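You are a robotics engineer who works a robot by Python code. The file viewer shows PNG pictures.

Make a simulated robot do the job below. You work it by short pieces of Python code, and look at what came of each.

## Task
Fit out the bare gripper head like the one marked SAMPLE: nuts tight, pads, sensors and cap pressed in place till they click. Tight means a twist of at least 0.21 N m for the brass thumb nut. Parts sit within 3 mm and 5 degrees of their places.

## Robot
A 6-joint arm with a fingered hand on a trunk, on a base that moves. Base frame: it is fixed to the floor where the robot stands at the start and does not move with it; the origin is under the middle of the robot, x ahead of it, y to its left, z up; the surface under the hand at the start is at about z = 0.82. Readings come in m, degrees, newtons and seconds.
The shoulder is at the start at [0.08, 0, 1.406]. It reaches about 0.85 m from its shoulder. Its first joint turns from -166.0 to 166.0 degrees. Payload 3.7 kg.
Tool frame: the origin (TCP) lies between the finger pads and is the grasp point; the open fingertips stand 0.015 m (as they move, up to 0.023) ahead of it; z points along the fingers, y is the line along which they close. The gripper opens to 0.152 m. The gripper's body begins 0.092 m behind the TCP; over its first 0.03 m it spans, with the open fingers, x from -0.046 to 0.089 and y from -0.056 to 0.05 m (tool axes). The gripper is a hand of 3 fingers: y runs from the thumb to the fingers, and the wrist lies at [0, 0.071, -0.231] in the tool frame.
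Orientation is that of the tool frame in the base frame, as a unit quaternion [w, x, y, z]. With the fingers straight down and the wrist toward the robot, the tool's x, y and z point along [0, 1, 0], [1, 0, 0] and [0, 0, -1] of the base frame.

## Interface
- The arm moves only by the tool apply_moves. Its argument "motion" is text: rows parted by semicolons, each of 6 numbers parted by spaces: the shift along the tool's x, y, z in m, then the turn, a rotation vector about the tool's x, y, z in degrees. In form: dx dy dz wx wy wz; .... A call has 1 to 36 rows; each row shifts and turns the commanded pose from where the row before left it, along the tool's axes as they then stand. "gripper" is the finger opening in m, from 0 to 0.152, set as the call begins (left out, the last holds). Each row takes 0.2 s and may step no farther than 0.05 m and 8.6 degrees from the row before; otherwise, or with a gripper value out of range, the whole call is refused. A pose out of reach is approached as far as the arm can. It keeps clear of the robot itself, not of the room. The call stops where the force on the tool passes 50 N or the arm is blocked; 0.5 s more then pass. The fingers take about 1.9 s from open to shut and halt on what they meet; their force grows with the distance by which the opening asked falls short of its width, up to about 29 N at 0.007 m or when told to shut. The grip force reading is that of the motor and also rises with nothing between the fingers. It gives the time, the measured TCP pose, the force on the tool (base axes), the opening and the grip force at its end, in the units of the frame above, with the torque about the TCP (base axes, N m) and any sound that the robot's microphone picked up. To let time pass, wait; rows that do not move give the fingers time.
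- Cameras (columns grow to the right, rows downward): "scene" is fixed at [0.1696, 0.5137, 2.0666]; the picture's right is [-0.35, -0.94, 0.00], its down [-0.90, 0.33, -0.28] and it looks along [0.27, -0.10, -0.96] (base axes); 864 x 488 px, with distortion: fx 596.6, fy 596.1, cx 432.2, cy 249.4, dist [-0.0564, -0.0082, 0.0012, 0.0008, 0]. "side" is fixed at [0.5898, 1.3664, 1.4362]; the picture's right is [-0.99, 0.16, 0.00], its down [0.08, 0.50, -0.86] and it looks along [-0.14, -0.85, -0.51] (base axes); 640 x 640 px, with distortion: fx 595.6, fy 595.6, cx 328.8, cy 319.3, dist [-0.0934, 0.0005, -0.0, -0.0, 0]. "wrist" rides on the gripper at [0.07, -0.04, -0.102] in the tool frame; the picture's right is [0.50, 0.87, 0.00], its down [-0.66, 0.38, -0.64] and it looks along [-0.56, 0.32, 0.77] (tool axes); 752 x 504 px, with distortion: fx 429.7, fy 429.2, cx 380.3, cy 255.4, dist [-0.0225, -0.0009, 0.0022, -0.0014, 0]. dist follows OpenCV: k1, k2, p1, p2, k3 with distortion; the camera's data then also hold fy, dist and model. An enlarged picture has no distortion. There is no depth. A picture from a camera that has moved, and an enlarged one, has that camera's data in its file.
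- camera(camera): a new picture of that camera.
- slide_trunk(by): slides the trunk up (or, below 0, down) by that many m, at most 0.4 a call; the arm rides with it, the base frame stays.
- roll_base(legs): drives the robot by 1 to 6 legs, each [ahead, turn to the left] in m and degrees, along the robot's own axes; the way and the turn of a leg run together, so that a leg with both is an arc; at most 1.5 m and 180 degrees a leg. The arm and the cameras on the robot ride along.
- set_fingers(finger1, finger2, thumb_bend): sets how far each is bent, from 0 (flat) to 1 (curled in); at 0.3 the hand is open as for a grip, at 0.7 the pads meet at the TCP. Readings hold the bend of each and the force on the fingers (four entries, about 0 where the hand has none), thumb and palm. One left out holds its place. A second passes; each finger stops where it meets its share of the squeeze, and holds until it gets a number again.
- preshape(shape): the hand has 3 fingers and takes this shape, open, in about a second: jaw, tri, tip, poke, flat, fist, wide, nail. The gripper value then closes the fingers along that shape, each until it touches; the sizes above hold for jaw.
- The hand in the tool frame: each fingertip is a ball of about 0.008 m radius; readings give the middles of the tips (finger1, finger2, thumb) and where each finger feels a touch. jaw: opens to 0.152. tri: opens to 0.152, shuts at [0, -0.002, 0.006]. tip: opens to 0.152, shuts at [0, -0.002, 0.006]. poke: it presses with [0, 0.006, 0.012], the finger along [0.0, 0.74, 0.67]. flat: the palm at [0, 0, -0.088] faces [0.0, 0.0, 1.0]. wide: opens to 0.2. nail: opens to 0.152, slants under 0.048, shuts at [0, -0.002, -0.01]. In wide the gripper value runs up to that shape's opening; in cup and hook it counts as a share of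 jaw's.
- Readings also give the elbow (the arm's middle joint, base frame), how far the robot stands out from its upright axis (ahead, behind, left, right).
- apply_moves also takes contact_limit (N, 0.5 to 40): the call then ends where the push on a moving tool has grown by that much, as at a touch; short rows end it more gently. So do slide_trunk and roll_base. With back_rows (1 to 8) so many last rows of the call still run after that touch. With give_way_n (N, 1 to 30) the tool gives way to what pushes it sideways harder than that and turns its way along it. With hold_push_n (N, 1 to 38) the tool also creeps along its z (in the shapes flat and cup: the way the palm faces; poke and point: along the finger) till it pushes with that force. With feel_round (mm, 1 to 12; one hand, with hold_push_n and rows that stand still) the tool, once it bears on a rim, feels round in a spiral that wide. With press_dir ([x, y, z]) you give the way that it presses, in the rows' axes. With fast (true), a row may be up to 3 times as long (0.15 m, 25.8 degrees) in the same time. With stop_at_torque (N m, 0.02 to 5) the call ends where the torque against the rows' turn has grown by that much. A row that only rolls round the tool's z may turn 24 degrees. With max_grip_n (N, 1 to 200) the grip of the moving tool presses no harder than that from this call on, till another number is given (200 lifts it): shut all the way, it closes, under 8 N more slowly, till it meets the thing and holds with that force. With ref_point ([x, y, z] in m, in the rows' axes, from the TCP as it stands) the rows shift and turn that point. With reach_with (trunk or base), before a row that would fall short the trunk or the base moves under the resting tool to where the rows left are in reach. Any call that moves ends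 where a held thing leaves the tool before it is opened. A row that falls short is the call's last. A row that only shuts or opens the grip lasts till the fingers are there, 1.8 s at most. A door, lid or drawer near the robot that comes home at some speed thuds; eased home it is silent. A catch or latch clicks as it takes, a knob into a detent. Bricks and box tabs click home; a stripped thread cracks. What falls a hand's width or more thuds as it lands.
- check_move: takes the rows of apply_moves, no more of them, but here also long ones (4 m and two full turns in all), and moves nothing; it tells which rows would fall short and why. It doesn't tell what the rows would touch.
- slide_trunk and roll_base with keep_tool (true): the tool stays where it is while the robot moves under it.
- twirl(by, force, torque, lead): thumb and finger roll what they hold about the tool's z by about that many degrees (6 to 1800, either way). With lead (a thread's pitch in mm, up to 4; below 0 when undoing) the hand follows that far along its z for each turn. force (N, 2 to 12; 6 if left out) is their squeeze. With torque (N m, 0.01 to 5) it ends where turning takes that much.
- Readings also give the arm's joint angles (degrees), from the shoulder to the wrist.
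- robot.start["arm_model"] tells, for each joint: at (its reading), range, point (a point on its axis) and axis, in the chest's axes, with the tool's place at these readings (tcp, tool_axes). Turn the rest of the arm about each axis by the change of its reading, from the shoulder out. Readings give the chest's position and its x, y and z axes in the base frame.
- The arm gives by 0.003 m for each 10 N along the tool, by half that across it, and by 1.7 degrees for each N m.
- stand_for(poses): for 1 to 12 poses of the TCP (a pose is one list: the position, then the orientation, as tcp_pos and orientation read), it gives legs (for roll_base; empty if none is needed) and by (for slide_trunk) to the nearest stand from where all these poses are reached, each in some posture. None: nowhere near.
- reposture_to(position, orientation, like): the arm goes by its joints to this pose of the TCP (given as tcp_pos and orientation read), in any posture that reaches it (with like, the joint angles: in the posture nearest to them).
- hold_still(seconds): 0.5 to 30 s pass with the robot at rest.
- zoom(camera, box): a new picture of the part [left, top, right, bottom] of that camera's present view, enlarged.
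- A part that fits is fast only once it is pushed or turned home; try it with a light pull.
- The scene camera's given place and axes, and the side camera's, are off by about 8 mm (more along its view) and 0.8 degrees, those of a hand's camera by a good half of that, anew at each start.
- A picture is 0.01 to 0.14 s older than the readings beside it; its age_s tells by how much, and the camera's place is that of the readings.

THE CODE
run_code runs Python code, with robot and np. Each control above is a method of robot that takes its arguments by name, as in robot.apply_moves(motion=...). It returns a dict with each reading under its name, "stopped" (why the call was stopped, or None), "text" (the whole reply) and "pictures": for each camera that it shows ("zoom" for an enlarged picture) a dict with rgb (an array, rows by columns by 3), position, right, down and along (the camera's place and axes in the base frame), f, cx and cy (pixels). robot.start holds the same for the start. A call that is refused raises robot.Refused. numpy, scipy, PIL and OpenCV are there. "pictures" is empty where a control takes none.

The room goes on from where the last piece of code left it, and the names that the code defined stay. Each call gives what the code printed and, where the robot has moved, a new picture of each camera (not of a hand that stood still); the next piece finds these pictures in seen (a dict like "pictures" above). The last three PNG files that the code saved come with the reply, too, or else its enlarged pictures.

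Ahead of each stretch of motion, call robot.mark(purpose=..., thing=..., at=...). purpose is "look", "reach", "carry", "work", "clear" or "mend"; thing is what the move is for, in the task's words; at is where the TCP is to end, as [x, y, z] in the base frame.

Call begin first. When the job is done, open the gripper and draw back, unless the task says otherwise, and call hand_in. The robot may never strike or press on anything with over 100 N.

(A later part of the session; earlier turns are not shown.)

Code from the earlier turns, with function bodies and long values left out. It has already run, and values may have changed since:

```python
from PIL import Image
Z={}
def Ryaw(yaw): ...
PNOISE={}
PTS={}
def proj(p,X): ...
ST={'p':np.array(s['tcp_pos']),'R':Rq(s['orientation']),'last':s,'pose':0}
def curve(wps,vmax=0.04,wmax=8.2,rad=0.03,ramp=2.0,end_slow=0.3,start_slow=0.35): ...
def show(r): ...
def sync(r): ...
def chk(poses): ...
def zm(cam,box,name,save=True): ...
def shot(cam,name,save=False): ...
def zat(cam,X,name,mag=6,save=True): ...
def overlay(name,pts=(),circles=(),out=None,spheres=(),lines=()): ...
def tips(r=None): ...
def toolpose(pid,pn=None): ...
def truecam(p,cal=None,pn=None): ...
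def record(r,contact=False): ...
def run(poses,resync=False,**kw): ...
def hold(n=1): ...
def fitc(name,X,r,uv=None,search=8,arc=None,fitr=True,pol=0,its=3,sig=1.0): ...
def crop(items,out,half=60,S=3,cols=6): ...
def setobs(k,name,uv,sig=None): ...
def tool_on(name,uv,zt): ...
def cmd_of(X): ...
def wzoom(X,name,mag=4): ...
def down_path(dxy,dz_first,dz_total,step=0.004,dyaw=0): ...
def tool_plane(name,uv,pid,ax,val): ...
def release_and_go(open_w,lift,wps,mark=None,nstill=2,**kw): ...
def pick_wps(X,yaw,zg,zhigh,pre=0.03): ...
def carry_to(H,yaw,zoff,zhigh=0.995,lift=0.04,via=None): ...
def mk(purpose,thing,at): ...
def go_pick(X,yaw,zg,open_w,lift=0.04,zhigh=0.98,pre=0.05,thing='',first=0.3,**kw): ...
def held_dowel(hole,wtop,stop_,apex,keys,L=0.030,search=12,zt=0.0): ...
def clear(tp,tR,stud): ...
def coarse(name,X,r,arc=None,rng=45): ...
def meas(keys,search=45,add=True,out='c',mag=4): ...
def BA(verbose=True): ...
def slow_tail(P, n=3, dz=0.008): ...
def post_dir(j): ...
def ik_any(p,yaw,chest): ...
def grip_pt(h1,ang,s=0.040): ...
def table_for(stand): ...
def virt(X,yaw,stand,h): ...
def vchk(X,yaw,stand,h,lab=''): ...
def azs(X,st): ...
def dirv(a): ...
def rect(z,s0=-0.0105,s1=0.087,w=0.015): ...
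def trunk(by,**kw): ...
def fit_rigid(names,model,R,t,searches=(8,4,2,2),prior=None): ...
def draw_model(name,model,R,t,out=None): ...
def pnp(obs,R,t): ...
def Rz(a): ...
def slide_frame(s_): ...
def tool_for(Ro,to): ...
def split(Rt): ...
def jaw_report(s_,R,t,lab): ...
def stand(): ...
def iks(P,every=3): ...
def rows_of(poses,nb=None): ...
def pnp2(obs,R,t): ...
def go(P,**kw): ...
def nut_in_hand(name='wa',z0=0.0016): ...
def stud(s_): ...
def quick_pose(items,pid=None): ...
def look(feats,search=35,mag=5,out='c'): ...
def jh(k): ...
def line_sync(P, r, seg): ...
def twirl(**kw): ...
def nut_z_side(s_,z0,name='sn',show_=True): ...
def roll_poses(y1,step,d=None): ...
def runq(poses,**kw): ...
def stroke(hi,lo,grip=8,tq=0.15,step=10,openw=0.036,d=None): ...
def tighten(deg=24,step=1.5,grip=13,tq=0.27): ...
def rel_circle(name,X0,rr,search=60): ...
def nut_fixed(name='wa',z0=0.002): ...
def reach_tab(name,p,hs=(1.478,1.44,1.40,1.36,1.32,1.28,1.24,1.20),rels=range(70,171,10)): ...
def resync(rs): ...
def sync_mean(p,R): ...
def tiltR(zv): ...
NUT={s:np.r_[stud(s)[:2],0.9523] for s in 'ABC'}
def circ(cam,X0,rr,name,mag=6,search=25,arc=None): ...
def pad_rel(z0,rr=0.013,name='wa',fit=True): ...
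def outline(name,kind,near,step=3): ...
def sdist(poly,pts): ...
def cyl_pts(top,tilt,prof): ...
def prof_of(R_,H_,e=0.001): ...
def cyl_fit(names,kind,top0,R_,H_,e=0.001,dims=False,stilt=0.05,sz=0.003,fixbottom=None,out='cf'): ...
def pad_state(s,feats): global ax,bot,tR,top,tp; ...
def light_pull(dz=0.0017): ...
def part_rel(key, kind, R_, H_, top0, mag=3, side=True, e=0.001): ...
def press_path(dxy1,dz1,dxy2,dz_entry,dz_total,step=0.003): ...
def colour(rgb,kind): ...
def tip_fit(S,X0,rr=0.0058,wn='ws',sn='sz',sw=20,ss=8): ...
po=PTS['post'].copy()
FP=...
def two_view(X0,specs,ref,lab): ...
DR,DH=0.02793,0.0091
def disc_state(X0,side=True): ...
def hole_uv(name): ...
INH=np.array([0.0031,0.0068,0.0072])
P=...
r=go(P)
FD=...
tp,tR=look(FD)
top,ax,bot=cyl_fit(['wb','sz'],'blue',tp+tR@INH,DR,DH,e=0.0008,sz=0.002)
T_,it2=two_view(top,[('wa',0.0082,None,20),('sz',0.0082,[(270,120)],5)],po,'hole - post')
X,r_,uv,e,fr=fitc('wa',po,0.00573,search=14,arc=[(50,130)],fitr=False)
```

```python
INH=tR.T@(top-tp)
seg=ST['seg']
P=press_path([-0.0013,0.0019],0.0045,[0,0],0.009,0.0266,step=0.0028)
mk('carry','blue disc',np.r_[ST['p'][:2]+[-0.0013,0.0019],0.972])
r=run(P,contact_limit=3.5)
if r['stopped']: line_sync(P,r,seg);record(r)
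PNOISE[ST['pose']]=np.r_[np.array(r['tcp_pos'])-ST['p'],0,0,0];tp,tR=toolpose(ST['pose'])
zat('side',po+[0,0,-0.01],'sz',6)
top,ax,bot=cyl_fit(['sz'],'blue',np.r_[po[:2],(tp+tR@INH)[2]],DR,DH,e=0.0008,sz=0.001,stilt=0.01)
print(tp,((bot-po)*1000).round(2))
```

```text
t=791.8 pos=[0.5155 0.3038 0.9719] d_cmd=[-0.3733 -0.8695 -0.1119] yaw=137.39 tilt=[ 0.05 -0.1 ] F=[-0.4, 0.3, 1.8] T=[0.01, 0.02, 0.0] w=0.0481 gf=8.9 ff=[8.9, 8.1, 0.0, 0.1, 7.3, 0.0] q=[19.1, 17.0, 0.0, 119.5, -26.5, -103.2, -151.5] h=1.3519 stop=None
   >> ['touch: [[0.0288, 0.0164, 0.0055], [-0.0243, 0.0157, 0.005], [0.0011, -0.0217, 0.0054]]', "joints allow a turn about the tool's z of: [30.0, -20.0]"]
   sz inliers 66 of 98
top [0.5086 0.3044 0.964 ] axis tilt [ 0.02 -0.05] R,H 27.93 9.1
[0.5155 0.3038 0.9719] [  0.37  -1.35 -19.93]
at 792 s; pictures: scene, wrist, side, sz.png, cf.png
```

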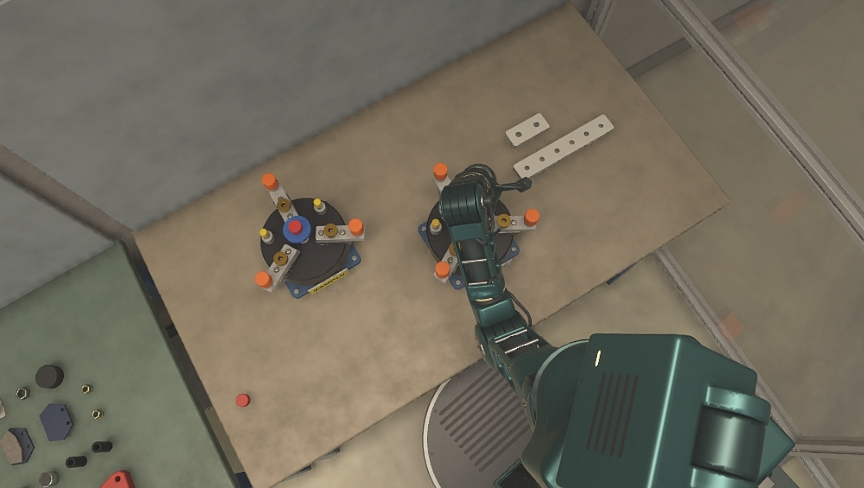

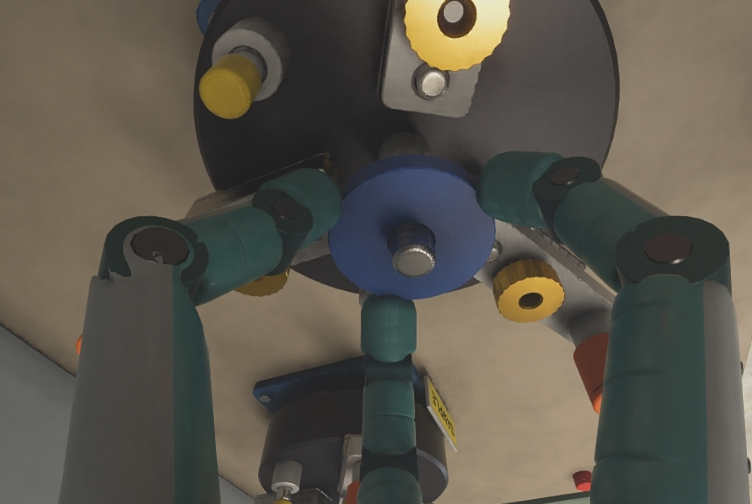

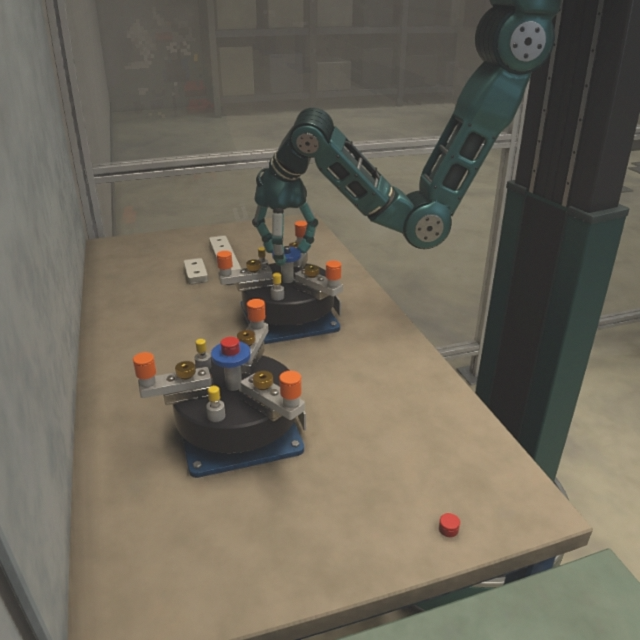

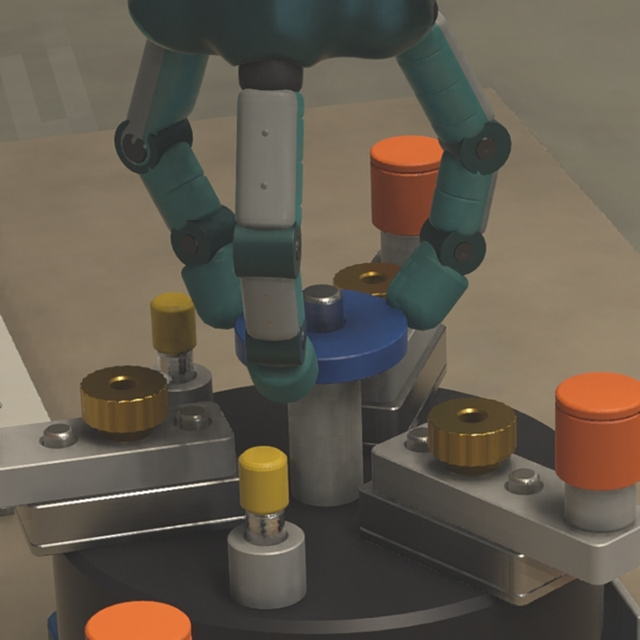

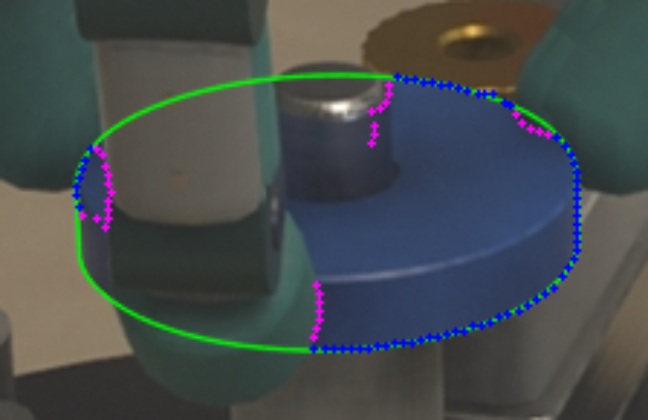

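```python
CR,CH=0.01292,0.0171
cp=np.array([0.3557,0.8741,0.8363]);hv=cp+[-0.002,-0.001,0.032];p0=ST['p'].copy()
P=hold(2)+slow_tail(curve([(np.r_[p0[:2],1.006],142,0.012),(np.r_[0.48,0.45,1.006],165,0.05),(np.r_[0.41,0.66,0.985],198,0.08),(np.r_[hv[0]+0.003,hv[1]-0.012,0.905],220,0.03),(hv,222)],vmax=0.042))
print(len(P));chk(P);iks(P,2)
c=stand();print(ik_any(cp+[0,0,0.001],222,c))
```

```text
23
23 rows; every row is in reach
fingertips at the last pose, as now bent (base frame): [[0.364, 0.834, 0.861], [0.325, 0.883, 0.86], [0.377, 0.891, 0.861]]
[0.5159 0.3047 0.972 ] 138.0 [  18.9   17.     0.   119.7  -26.3 -103.4 -151.8] 0.0
[0.5159 0.3047 0.9865] 139.7 [  19.1   18.5    0.   121.4  -25.5 -105.7 -154.4] 0.0
[0.5031 0.3565 1.006 ] 150.2 [  11.7   18.8    0.   127.   -24.4 -110.2 -158.8] 0.0
[0.4829 0.4367 1.0056] 162.9 [  -1.1   17.5    0.   129.1  -24.6 -111.  -159.1] 0.0
[0.4582 0.5153 0.9995] 175.3 [ -13.9   17.1    0.   127.8  -24.6 -109.6 -158.1] 0.0
[0.4322 0.5933 0.9917] 187.5 [ -25.5   18.6    0.   122.9  -23.7 -106.2 -157. ] 0.0
[0.4078 0.6709 0.9775] 198.7 [ -35.    21.5    0.   113.6  -22.2 -100.  -155.5] 0.0
[0.3871 0.7462 0.9507] 207.4 [ -42.2   25.7    0.    99.4  -20.9  -90.2 -152.9] 0.0
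[0.3674 0.8208 0.921 ] 215.6 [ -47.6   32.3    0.    80.6  -19.8  -77.9 -150.9] 0.0
[0.3547 0.8693 0.88  ] 221.4 [ -50.4   38.4    0.    60.2  -19.8  -63.5 -148.6] 0.0
[0.3537 0.8731 0.8727] 222.0 [ -50.6   39.1    0.    57.3  -19.9  -61.3 -148.3] 0.0
[0.3537 0.8731 0.8683] 222.0 [ -50.6   39.1    0.    56.3  -20.1  -60.3 -147.9] 0.0
(array([ -50.449 ,   40.4616,    0.    ,   46.8885,  -21.8561,  -52.7705, -144.6302]), np.float64(3.889974817947236e-13), np.float64(155.7866096330136))
at 792 s; pictures: scene, wrist, side
```

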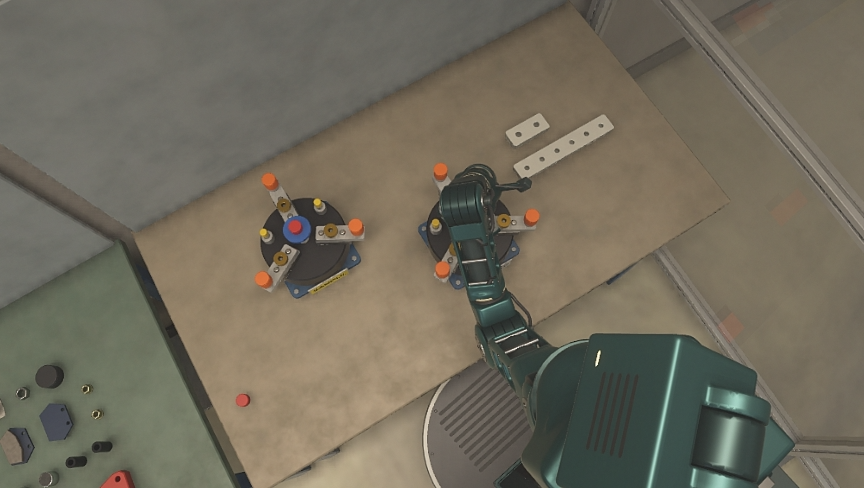

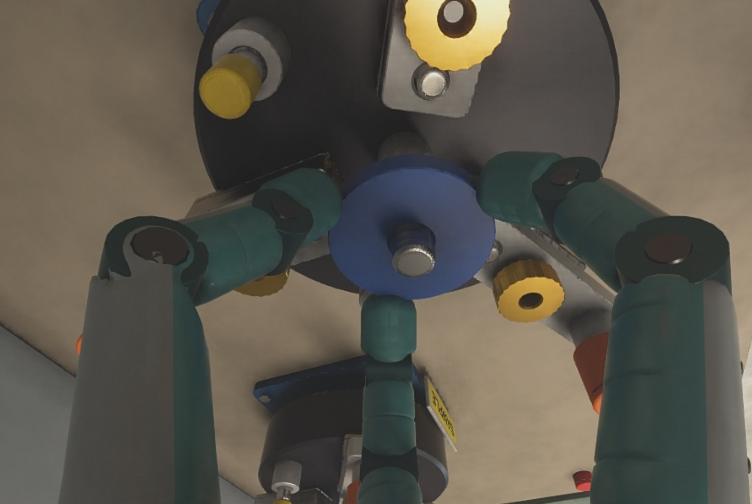

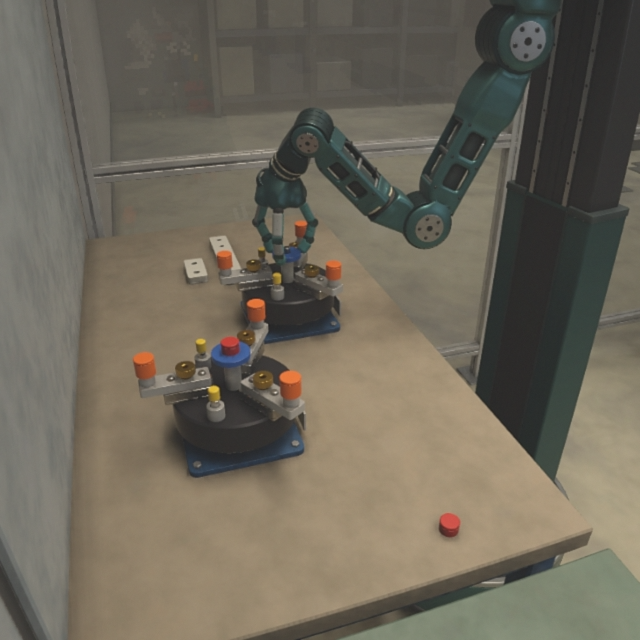

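```python
P=hold(1)+P
mk('reach','red cap',hv)
r=go(P,gripper=0.074)
rel=part_rel('cap','red',CR,CH,cp,mag=4)
X0=np.r_[po[:2],0.9645]
zat('side',X0,'a1',6,False);zat('scene',X0,'a2',6,False)
cyl_fit(['a1','a2'],'blue',X0,DR,DH,e=0.0008,stilt=0.05,out='cal')
```

```text
t=797.8 pos=[0.356  0.8728 0.8665] d_cmd=[ 2.3 -0.3 -1.8] yaw=221.59 tilt=[ 0.36 -0.04] F=[-0.1, -0.3, 0.5] T=[0.0, 0.01, 0.02] w=0.0742 gf=0.0 ff=[0.1, 0.0, 0.1, 0.0, 0.1, 0.1] q=[-50.5, 39.3, 0.0, 55.4, -20.7, -59.8, -147.3] h=1.3518 stop=None
   >> ["joints allow a turn about the tool's z of: [40.0, -10.0]"]
   wb inliers 138 of 236
top [0.3533 0.8733 0.8365] axis tilt [-0.  0.] R,H 12.92 17.1
rel [ -0.39   0.19 -30.58]
   a1 inliers 114 of 142
   a2 inliers 158 of 158
top [0.5085 0.3056 0.9646] axis tilt [ 0.03 -0.14] R,H 27.93 9.1
at 798 s; pictures: scene, wrist, side, cf.png, cal.png
```

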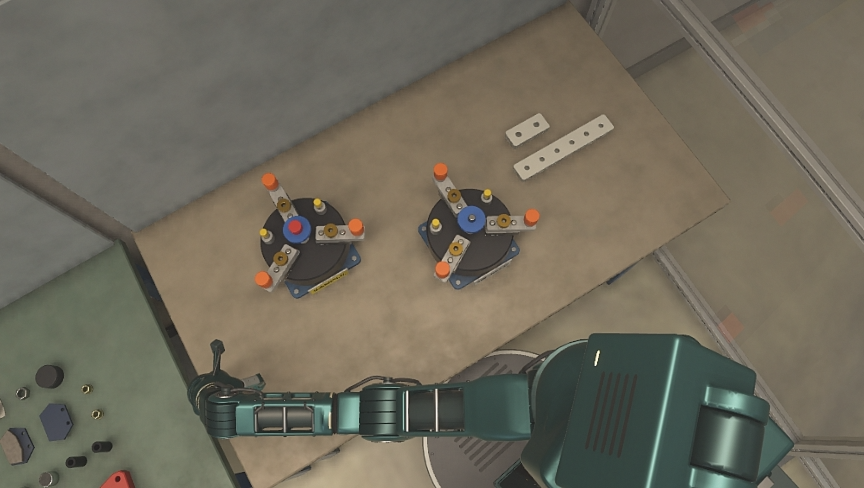

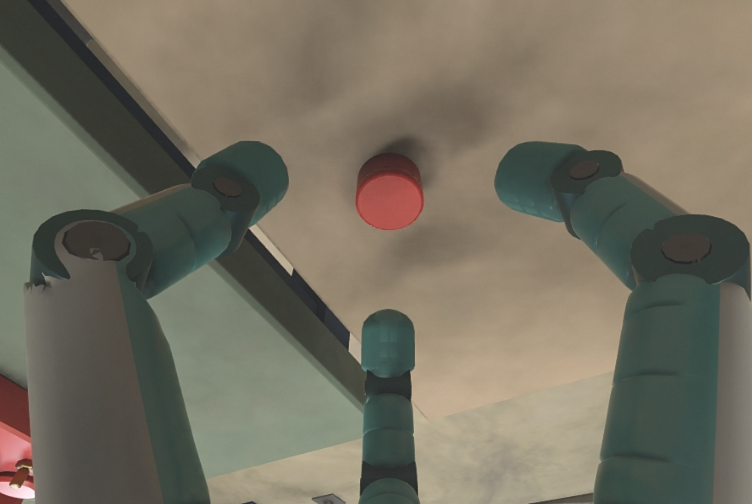

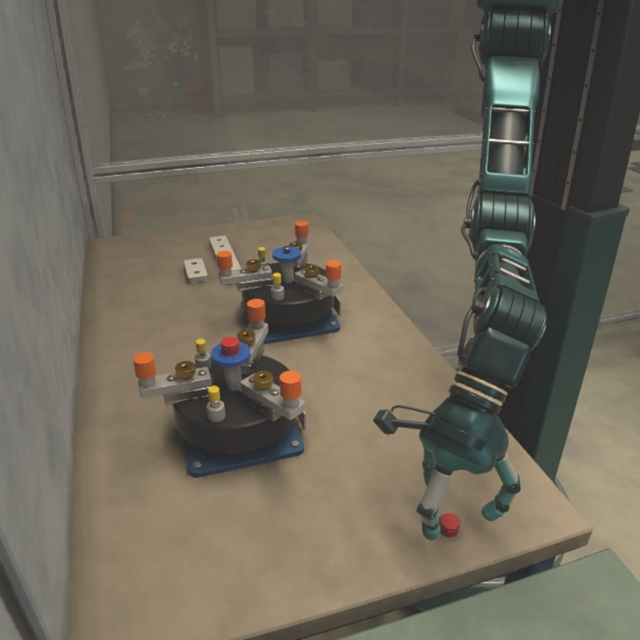

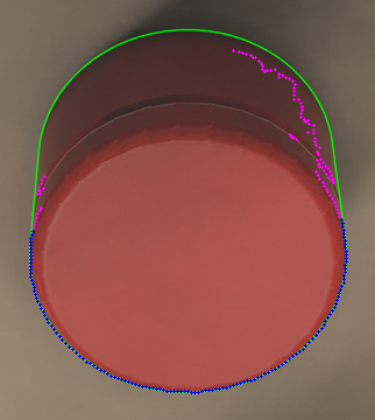

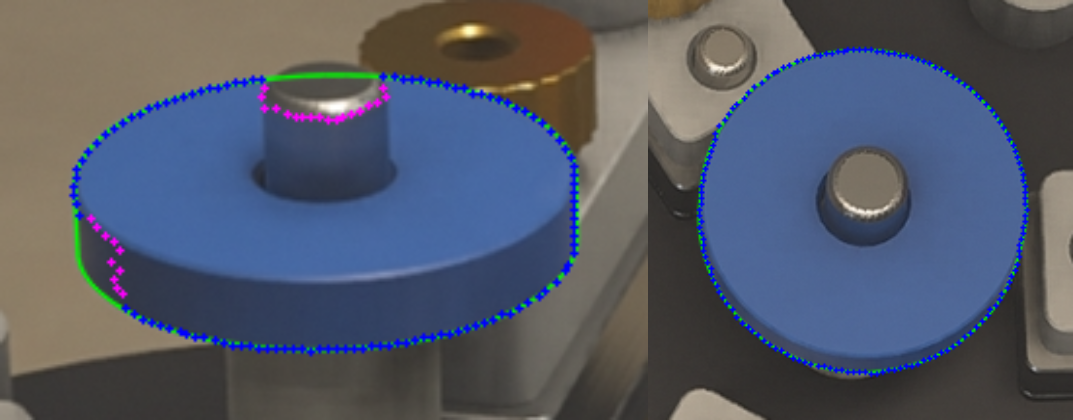

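```python
P=down_path([-0.0004,0.0002],0.012,0.0272,step=0.006)
r=go(P,gripper=0.040,contact_limit=4)
assert not r['stopped']
rel=part_rel('cap','red',CR,CH,np.r_[ST['p'][:2],0.8364],mag=4)
assert np.linalg.norm(rel[:2])<0.003
p0=ST['p'].copy();dd=np.r_[rel[:2],np.clip(rel[2]+0.0031,-0.001,0.001)];print(dd)
P=[(p0+dd*min(1,(i+1)/2),ST['yaw']) for i in range(7)]
r=run(P,gripper=0.0,max_grip_n=18)
PNOISE[ST['pose']]=np.r_[np.array(r['tcp_pos'])-ST['p'],0,0,0];tp,tR=toolpose(ST['pose'])
zm('wrist',[278,160,504,312],'wb',False);zat('side',cp,'sz',6,False)
top,ax,bot=cyl_fit(['wb'],'red',tp+[0,0,-0.0025],CR,CH,sz=0.001)
INH=tR.T@(top-tp);print(INH*1000)
```

```text
t=799.4 pos=[0.3561 0.8731 0.8394] d_cmd=[ 2.8 -0.2 -1.7] yaw=221.59 tilt=[ 0.36 -0.04] F=[0.1, 0.0, 1.2] T=[0.02, 0.0, 0.0] w=0.0401 gf=0.1 ff=[0.1, 0.1, 0.1, 0.0, 0.0, 0.0] q=[-50.6, 40.1, 0.0, 48.0, -22.4, -53.5, -144.3] h=1.3518 stop=None
   >> ["joints allow a turn about the tool's z of: [30.0, -20.0]"]
   wb inliers 151 of 251
top [0.3537 0.8731 0.8365] axis tilt [-0.  0.] R,H 12.92 17.1
rel [ 0.4  -0.16 -3.45]
[ 0.0004 -0.0002 -0.0003]
t=801.7 pos=[0.3553 0.8737 0.8381] d_cmd=[ 1.5955  0.5588 -2.6526] yaw=221.59 tilt=[ 0.36 -0.04] F=[-0.8, 0.0, -0.5] T=[-0.01, -0.02, -0.01] w=0.0217 gf=18.4 ff=[17.1, 16.6, 0.0, 0.1, 16.5, 0.1] q=[-50.5, 40.2, 0.0, 47.5, -22.4, -53.2, -144.3] h=1.3518 stop=None
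   >> ['mean force: [-0.16, 0.2, 0.01]', 'touch: [[0.0109, 0.0055, 0.0064], [-0.0112, 0.0069, 0.0051], [0.0001, -0.0117, 0.0064]]', "joints allow a turn about the tool's z of: [30.0, -20.0]"]
   wb inliers 101 of 147
top [0.3539 0.874  0.8362] axis tilt [-0.93  2.94] R,H 12.92 17.1
[-1.1381  0.8206  1.8557]
at 802 s; pictures: scene, wrist, side, cf.png
```

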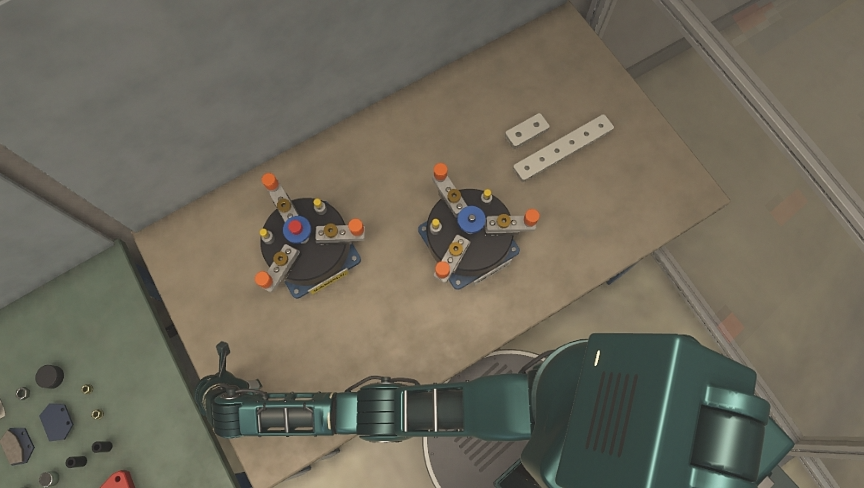

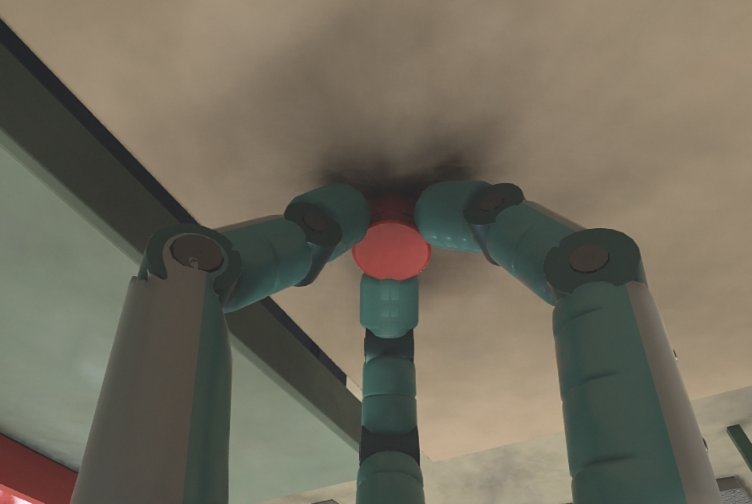

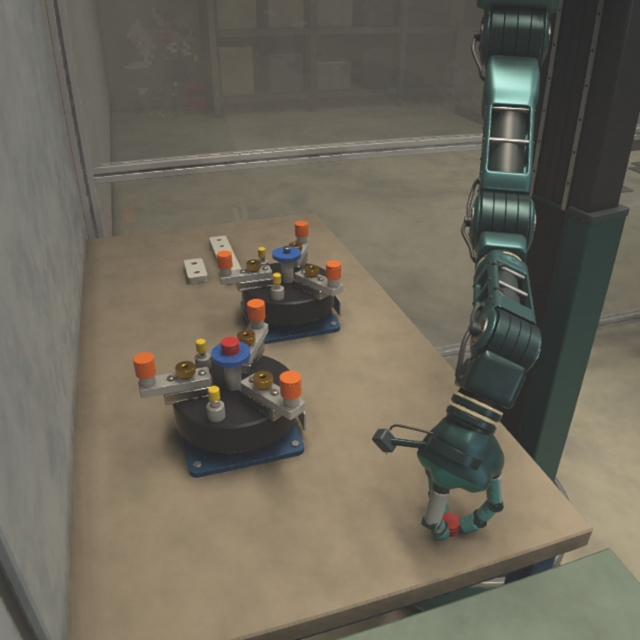

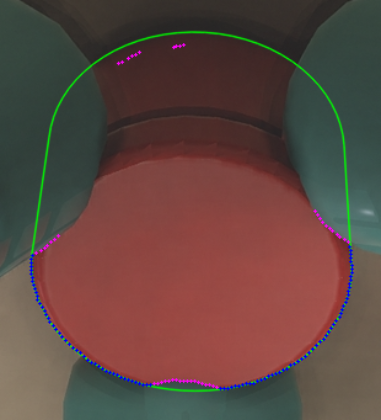

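```python
ye=136
hv=po+[0,0,0.0171+0.0072]-Ryaw(ye)@INH+[0.0008,0.0008,0];print(hv);p0=ST['p'].copy()
P=slow_tail(curve([(np.r_[p0[:2],0.885],221,0.03),(np.r_[0.405,0.69,0.985],200,0.07),(np.r_[0.478,0.46,1.010],165,0.05),(np.r_[hv[:2],1.010],ye+1,0.008),(hv,ye)],vmax=0.04),n=3,dz=0.005)
print(len(P));chk(P);iks(P,2)
mk('carry','red cap',hv)
r=go(P)
PNOISE[ST['pose']]=np.r_[np.array(r['tcp_pos'])-ST['p'],0,0,0]
for f in FP+[('nutB',NUT['B']),('nutC',NUT['C'])]: print(f[0],proj(dict(Z['wr1'],pose=ST['pose']),f[1]))
zat('side',po+[0,0,0.005],'sz',6);zm('wrist',[278,140,504,292],'wb')
```

```text
[0.5088 0.3051 1.001 ]
22
22 rows; every row is in reach
fingertips at the last pose, as now bent (base frame): [[0.492, 0.3, 0.993], [0.513, 0.323, 0.994], [0.521, 0.292, 0.994]]
[0.3537 0.8731 0.8544] 221.7 [ -50.7   39.3    0.    52.9  -21.   -57.5 -146.2] 0.0
[0.3631 0.8398 0.9032] 217.2 [ -48.8   34.2    0.    73.1  -20.1  -72.6 -149.3] 0.0
[0.3816 0.7734 0.9394] 209.6 [ -44.3   27.9    0.    92.8  -21.   -86.1 -151.4] 0.0
[0.4007 0.7061 0.9733] 201.6 [ -38.5   24.2    0.   107.8  -22.3  -97.2 -153.9] 0.0
[0.4228 0.6339 0.9911] 191.5 [ -30.6   21.1    0.   118.3  -24.2 -104.6 -155.4] 0.0
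[0.4462 0.5601 0.9991] 180.2 [ -20.8   18.7    0.   125.   -25.6 -108.9 -156.5] 0.0
[0.4695 0.4863 1.007 ] 169.0 [  -9.4   18.1    0.   128.6  -26.  -111.5 -158. ] 0.0
[0.4878 0.4107 1.01  ] 156.1 [   2.5   18.3    0.   129.2  -26.8 -112.5 -157.8] 0.0
[0.503  0.3344 1.01  ] 142.3 [  14.3   19.7    0.   126.5  -27.8 -111.9 -156.2] 0.0
[0.5088 0.3051 1.006 ] 136.0 [  18.5   20.4    0.   124.   -28.8 -110.9 -154.1] 0.0
[0.5088 0.3051 1.0019] 136.0 [  18.5   19.9    0.   123.7  -28.7 -110.1 -153.7] 0.0
[0.5088 0.3051 1.001 ] 136.0 [  18.5   19.8    0.   123.6  -28.6 -110.  -153.6] 0.0
t=806.4 pos=[0.508  0.3036 1.0002] d_cmd=[-0.8453 -1.5271 -0.7676] yaw=135.54 tilt=[ 0.3  -0.12] F=[-0.9, -0.4, -0.5] T=[0.0, -0.01, 0.02] w=0.0217 gf=17.9 ff=[16.4, 16.3, 0.0, 0.0, 16.3, 0.1] q=[18.6, 19.3, 0.0, 123.7, -28.8, -109.4, -153.1] h=1.3518 stop=None
   >> ['touch: [[0.0102, 0.0056, 0.0059], [-0.0123, 0.0067, 0.0058], [0.0005, -0.011, 0.0056]]', "joints allow a turn about the tool's z of: [20.0, -20.0]"]
nutA [254.0129 233.9466]
Ain [302.29   196.0728]
Cin [462.4079 211.7591]
Bin [403.7315  58.2358]
nutB [416.3069   1.5716]
nutC [501.8344 256.4785]
at 806 s; pictures: scene, wrist, side, sz.png, wb.png
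```

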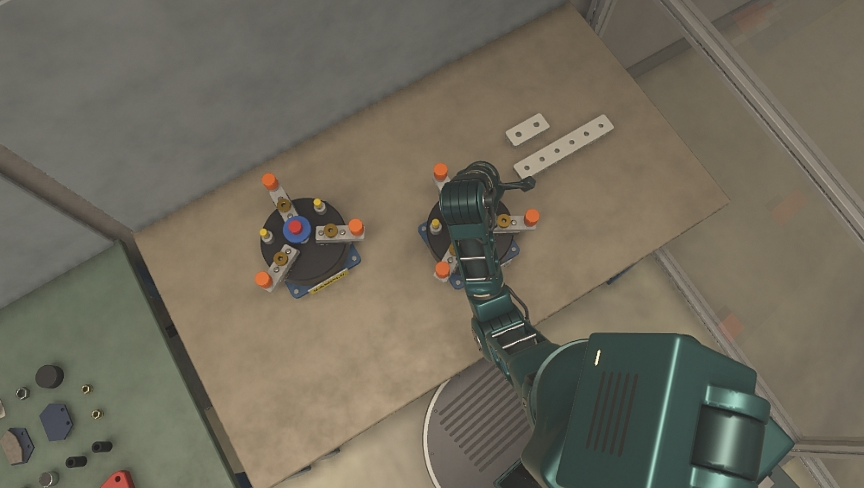

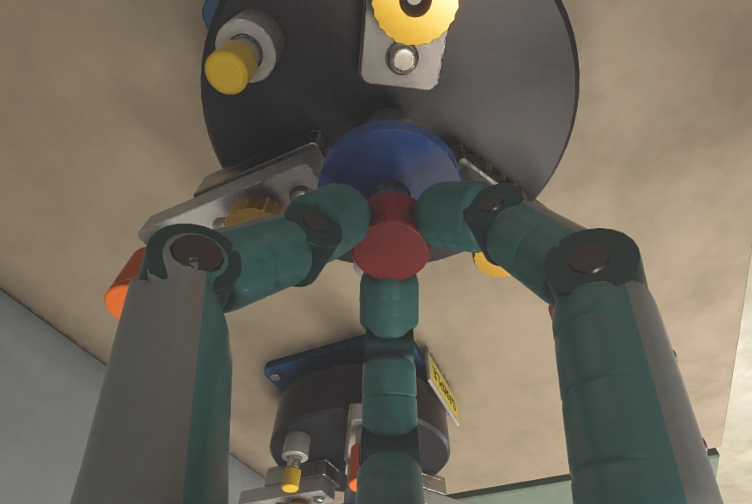

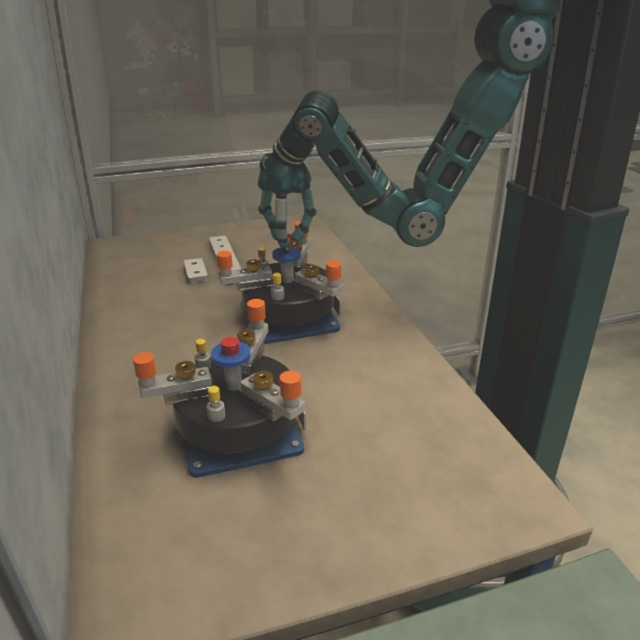

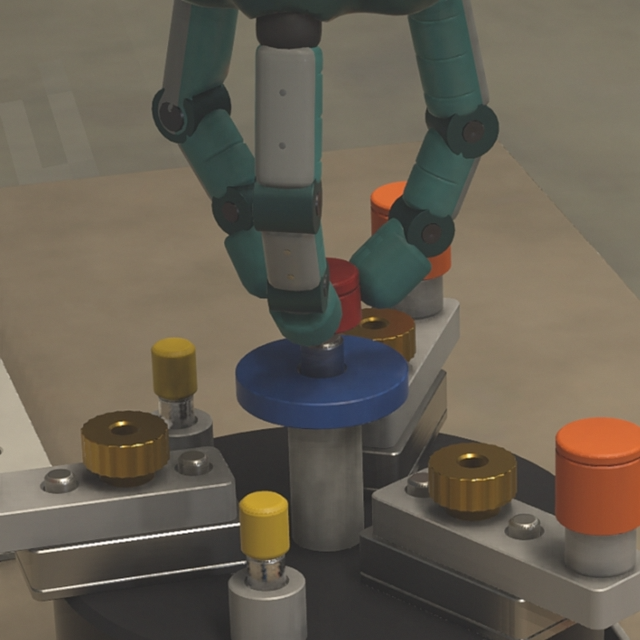

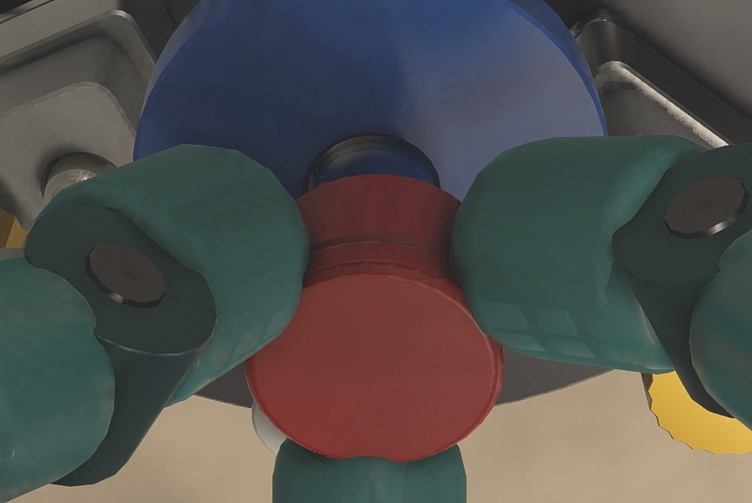

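```python
DT=np.array([0.5085,0.3056,0.9646])
FK=[('Bin',jh('B_in'),0.00628,None,0.3),('hole',DT,0.00815,[(190,350)],0.25),('sen',PTS['S1']+[0,0,0.0287],0.0056,None,0.8)]
tp,tR=look(FK[:2]);print(tp,np.degrees(tR[:2,2]))
zm('wrist',[265,95,515,263],'wd',False)
t2,a2,_=cyl_fit(['wd'],'blue',DT,DR,DH,e=0.0008,sz=0.0003,stilt=1e-4,out='cal');print('disc seen at',(t2-DT)*1000)
top,ax,bot=cyl_fit(['wb','sz'],'red',tp+tR@INH,CR,CH,sz=0.0015)
print('top-tcp tool',(tR.T@(top-tp)*1000).round(2),'bottom-post',((bot-po)*1000).round(2))
```

```text
Bin d [ 0.64 -0.33  0.  ] dia 12.6 in 0.98
hole d [-0.28 -0.53  0.  ] dia 16.3 in 1.0
dev [-0.89 -1.32 -0.26] [-0.07 -0.09 -0.34] res [ 1.5 -0.5 -0.7  0.3]
[0.508  0.3038 1.0007] [ 0.0878 -0.0695]
   wd inliers 178 of 228
top [0.5082 0.3053 0.9649] axis tilt [0. 0.] R,H 27.93 9.1
disc seen at [-0.2801 -0.3326  0.3472]
   wb inliers 140 of 195
   sz inliers 18 of 56
top [0.5084 0.3053 0.9982] axis tilt [2.57 0.55] R,H 12.92 17.1
top-tcp tool [-1.34  0.75  2.47] bottom-post [-0.65 -0.6   6.34]
at 806 s; pictures: c.png, cal.png, cf.png
```

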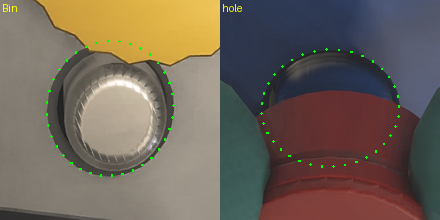

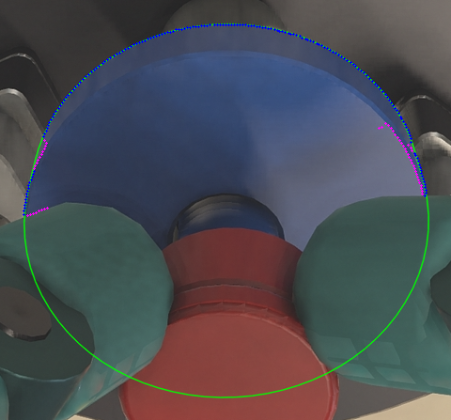

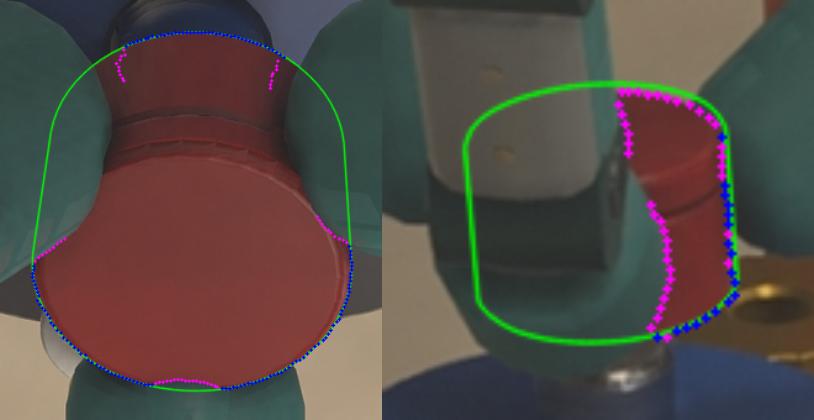

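```python
INH=tR.T@(top-tp)
seg=ST['seg']
P=press_path([0.0004,0.0004],0.004,[-0.0007,-0.0001],0.008,0.0188,step=0.0022)
mk('work','red cap',np.r_[po[:2],0.983])
r=run(P,contact_limit=10)
if r['stopped']: line_sync(P,r,seg);record(r)
PNOISE[ST['pose']]=np.r_[np.array(r['tcp_pos'])-ST['p'],0,0,0]
tp,tR=look(FK[:1]+[('nutC',NUT['C'],0.00513,None,0.4)])
zat('side',po+[0,0,0.0],'sz',6);zm('wrist',[278,140,504,292],'wb',False)
top,ax,bot=cyl_fit(['wb','sz'],'red',tp+tR@INH,CR,CH,sz=0.0015)
print(tp,'top-tcp tool',(tR.T@(top-tp)*1000).round(2),'bottom-post',((bot-po)*1000).round(2))
```

```text
t=808.6 pos=[0.5082 0.3043 0.9827] d_cmd=[-0.4153 -1.1371  0.5324] yaw=135.54 tilt=[ 0.56 -0.14] F=[-0.3, -0.3, 5.2] T=[-0.01, -0.06, -0.01] w=0.0218 gf=17.8 ff=[17.0, 17.6, 0.0, 0.1, 18.5, 0.0] q=[18.6, 17.3, 0.0, 122.3, -28.3, -106.2, -151.3] h=1.352 stop=None
   >> ['touch: [[0.011, 0.0056, 0.0059], [-0.0123, 0.0063, 0.0059], [-0.0004, -0.0128, 0.0053]]', "joints allow a turn about the tool's z of: [20.0, -20.0]"]
Bin d [ 0.72 -0.2   0.  ] dia 12.48 in 0.99
nutC d [-0.39 -1.08  0.  ] dia 10.33 in 1.0
dev [-0.72 -0.89  0.64] [-0.06 -0.14 -0.41] res [ 0.7 -0.7 -0.6  1.2]
   wb inliers 132 of 188
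   sz inliers 26 of 56
top [0.5083 0.3059 0.9816] axis tilt [2.45 2.29] R,H 12.92 17.1
[0.5079 0.3045 0.9828] top-tcp tool [-1.28  0.69  1.2 ] bottom-post [ -0.67  -0.45 -10.27]
at 809 s; pictures: scene, wrist, side, c.png, sz.png, cf.png
```

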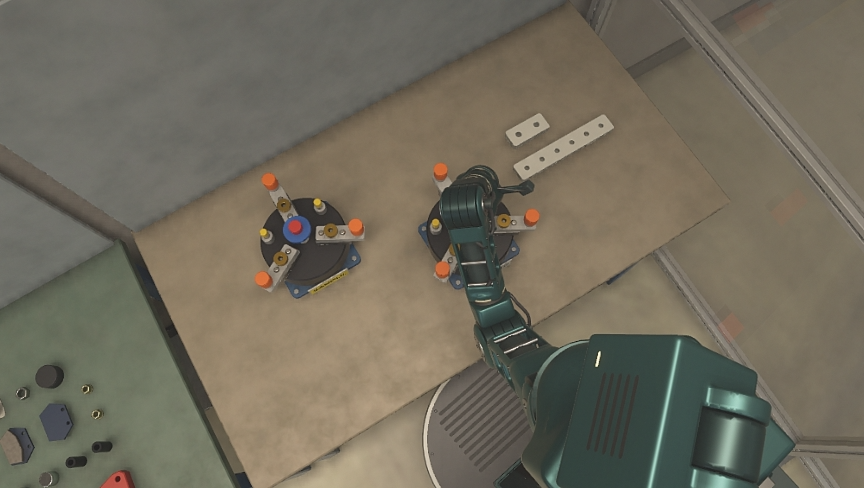

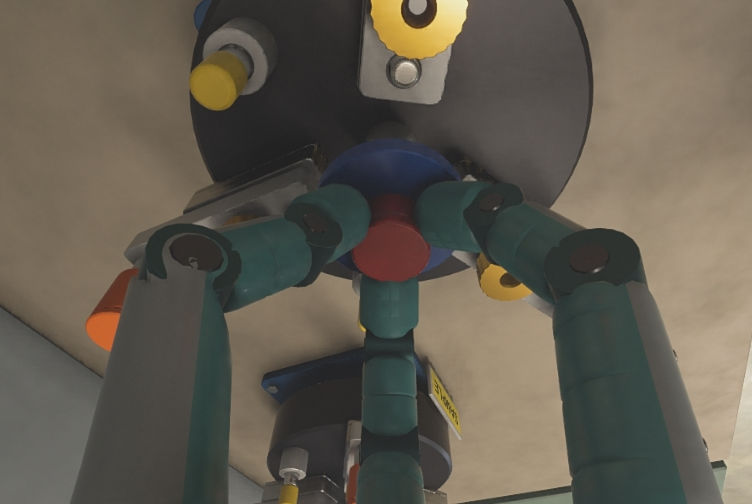

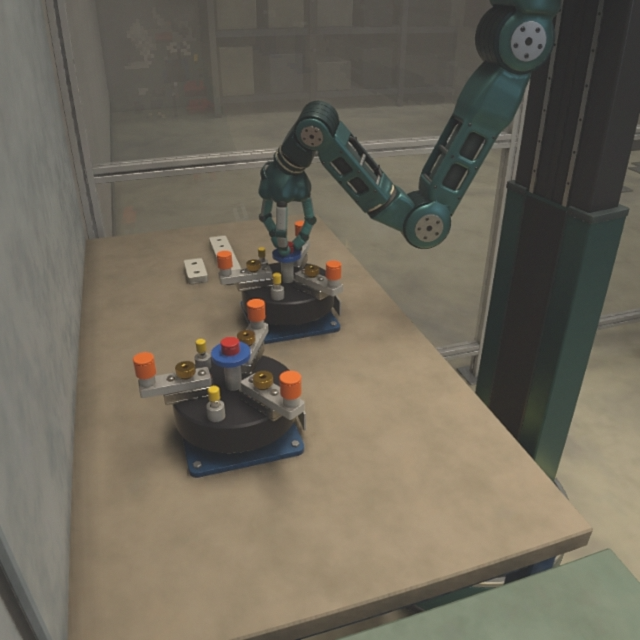

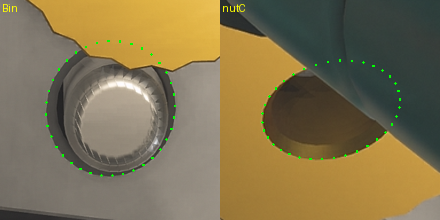

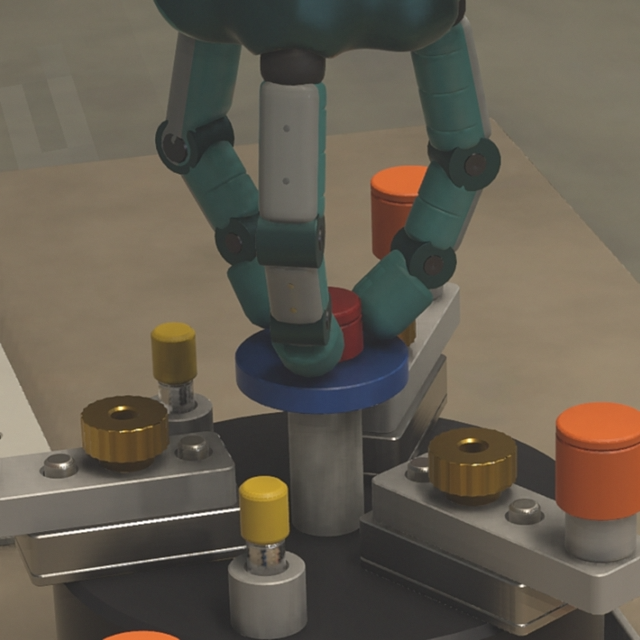

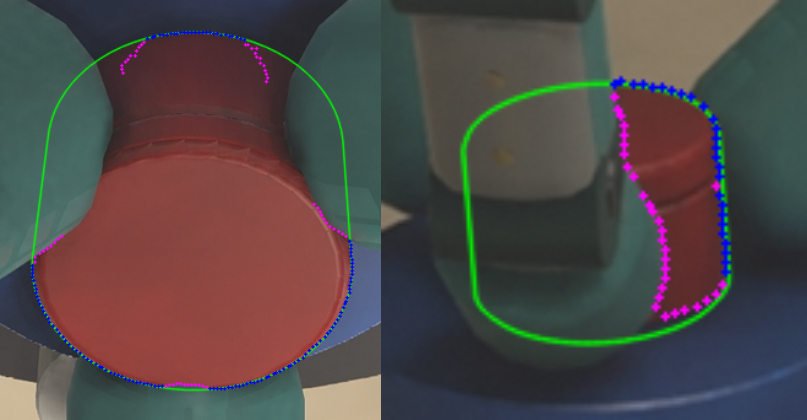

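```python
p0=ST['p'].copy();seg=ST['seg']
P=[(p0+np.array([-0.0004,0.0,-0.0024])*x,ST['yaw']) for x in (0.33,0.67,1,1,1)]
r=run(P,contact_limit=10)
if r['stopped']: line_sync(P,r,seg);record(r)
print(r.get('heard'))
PNOISE[ST['pose']]=np.r_[np.array(r['tcp_pos'])-ST['p'],0,0,0]
tp,tR=look(FK[:1]+[('nutC',NUT['C'],0.00513,None,0.4)])
zat('side',po+[0,0,0.0],'sz',6);zm('wrist',[278,140,504,292],'wb',False)
top,ax,bot=cyl_fit(['wb','sz'],'red',tp+tR@np.array([-0.0013,0.0007,0.001]),CR,CH,sz=0.0015)
print(tp,'top-tcp tool',(tR.T@(top-tp)*1000).round(2),'bottom-post',((bot-po)*1000).round(2))
```

```text
t=809.8 pos=[0.5078 0.3039 0.9811] d_cmd=[-0.4153 -1.5371  1.3324] yaw=135.54 tilt=[ 0.71 -0.2 ] F=[1.2, -0.7, 8.5] T=[0.0, 0.03, -0.03] w=0.0225 gf=18.2 ff=[17.7, 18.3, 0.0, 0.0, 18.6, 0.0] q=[18.5, 16.9, 0.0, 122.3, -28.3, -105.7, -151.0] h=1.3533 stop=None
   >> ['mean force: [1.21, -0.45, 8.57]', 'touch: [[0.0117, 0.0064, 0.0054], [-0.0119, 0.007, 0.0056], [-0.0005, -0.0124, 0.0054]]', "joints allow a turn about the tool's z of: [20.0, -20.0]", 'heard: snap']
snap
Bin d [ 0.38 -0.64  0.  ] dia 12.5 in 1.0
nutC d [-0.75 -1.3   0.  ] dia 10.37 in 1.0
dev [-0.44 -0.85  1.32] [-0.08 -0.17 -0.41] res [ 0.6 -0.5 -0.7  1.1]
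   wb inliers 142 of 199
   sz inliers 27 of 55
top [0.5081 0.3059 0.9808] axis tilt [1.11 3.46] R,H 12.92 17.1
[0.5078 0.3046 0.9811] top-tcp tool [-1.22  0.7   0.33] bottom-post [ -0.45  -0.8  -11.12]
at 810 s; pictures: scene, wrist, side, c.png, sz.png, cf.png
```

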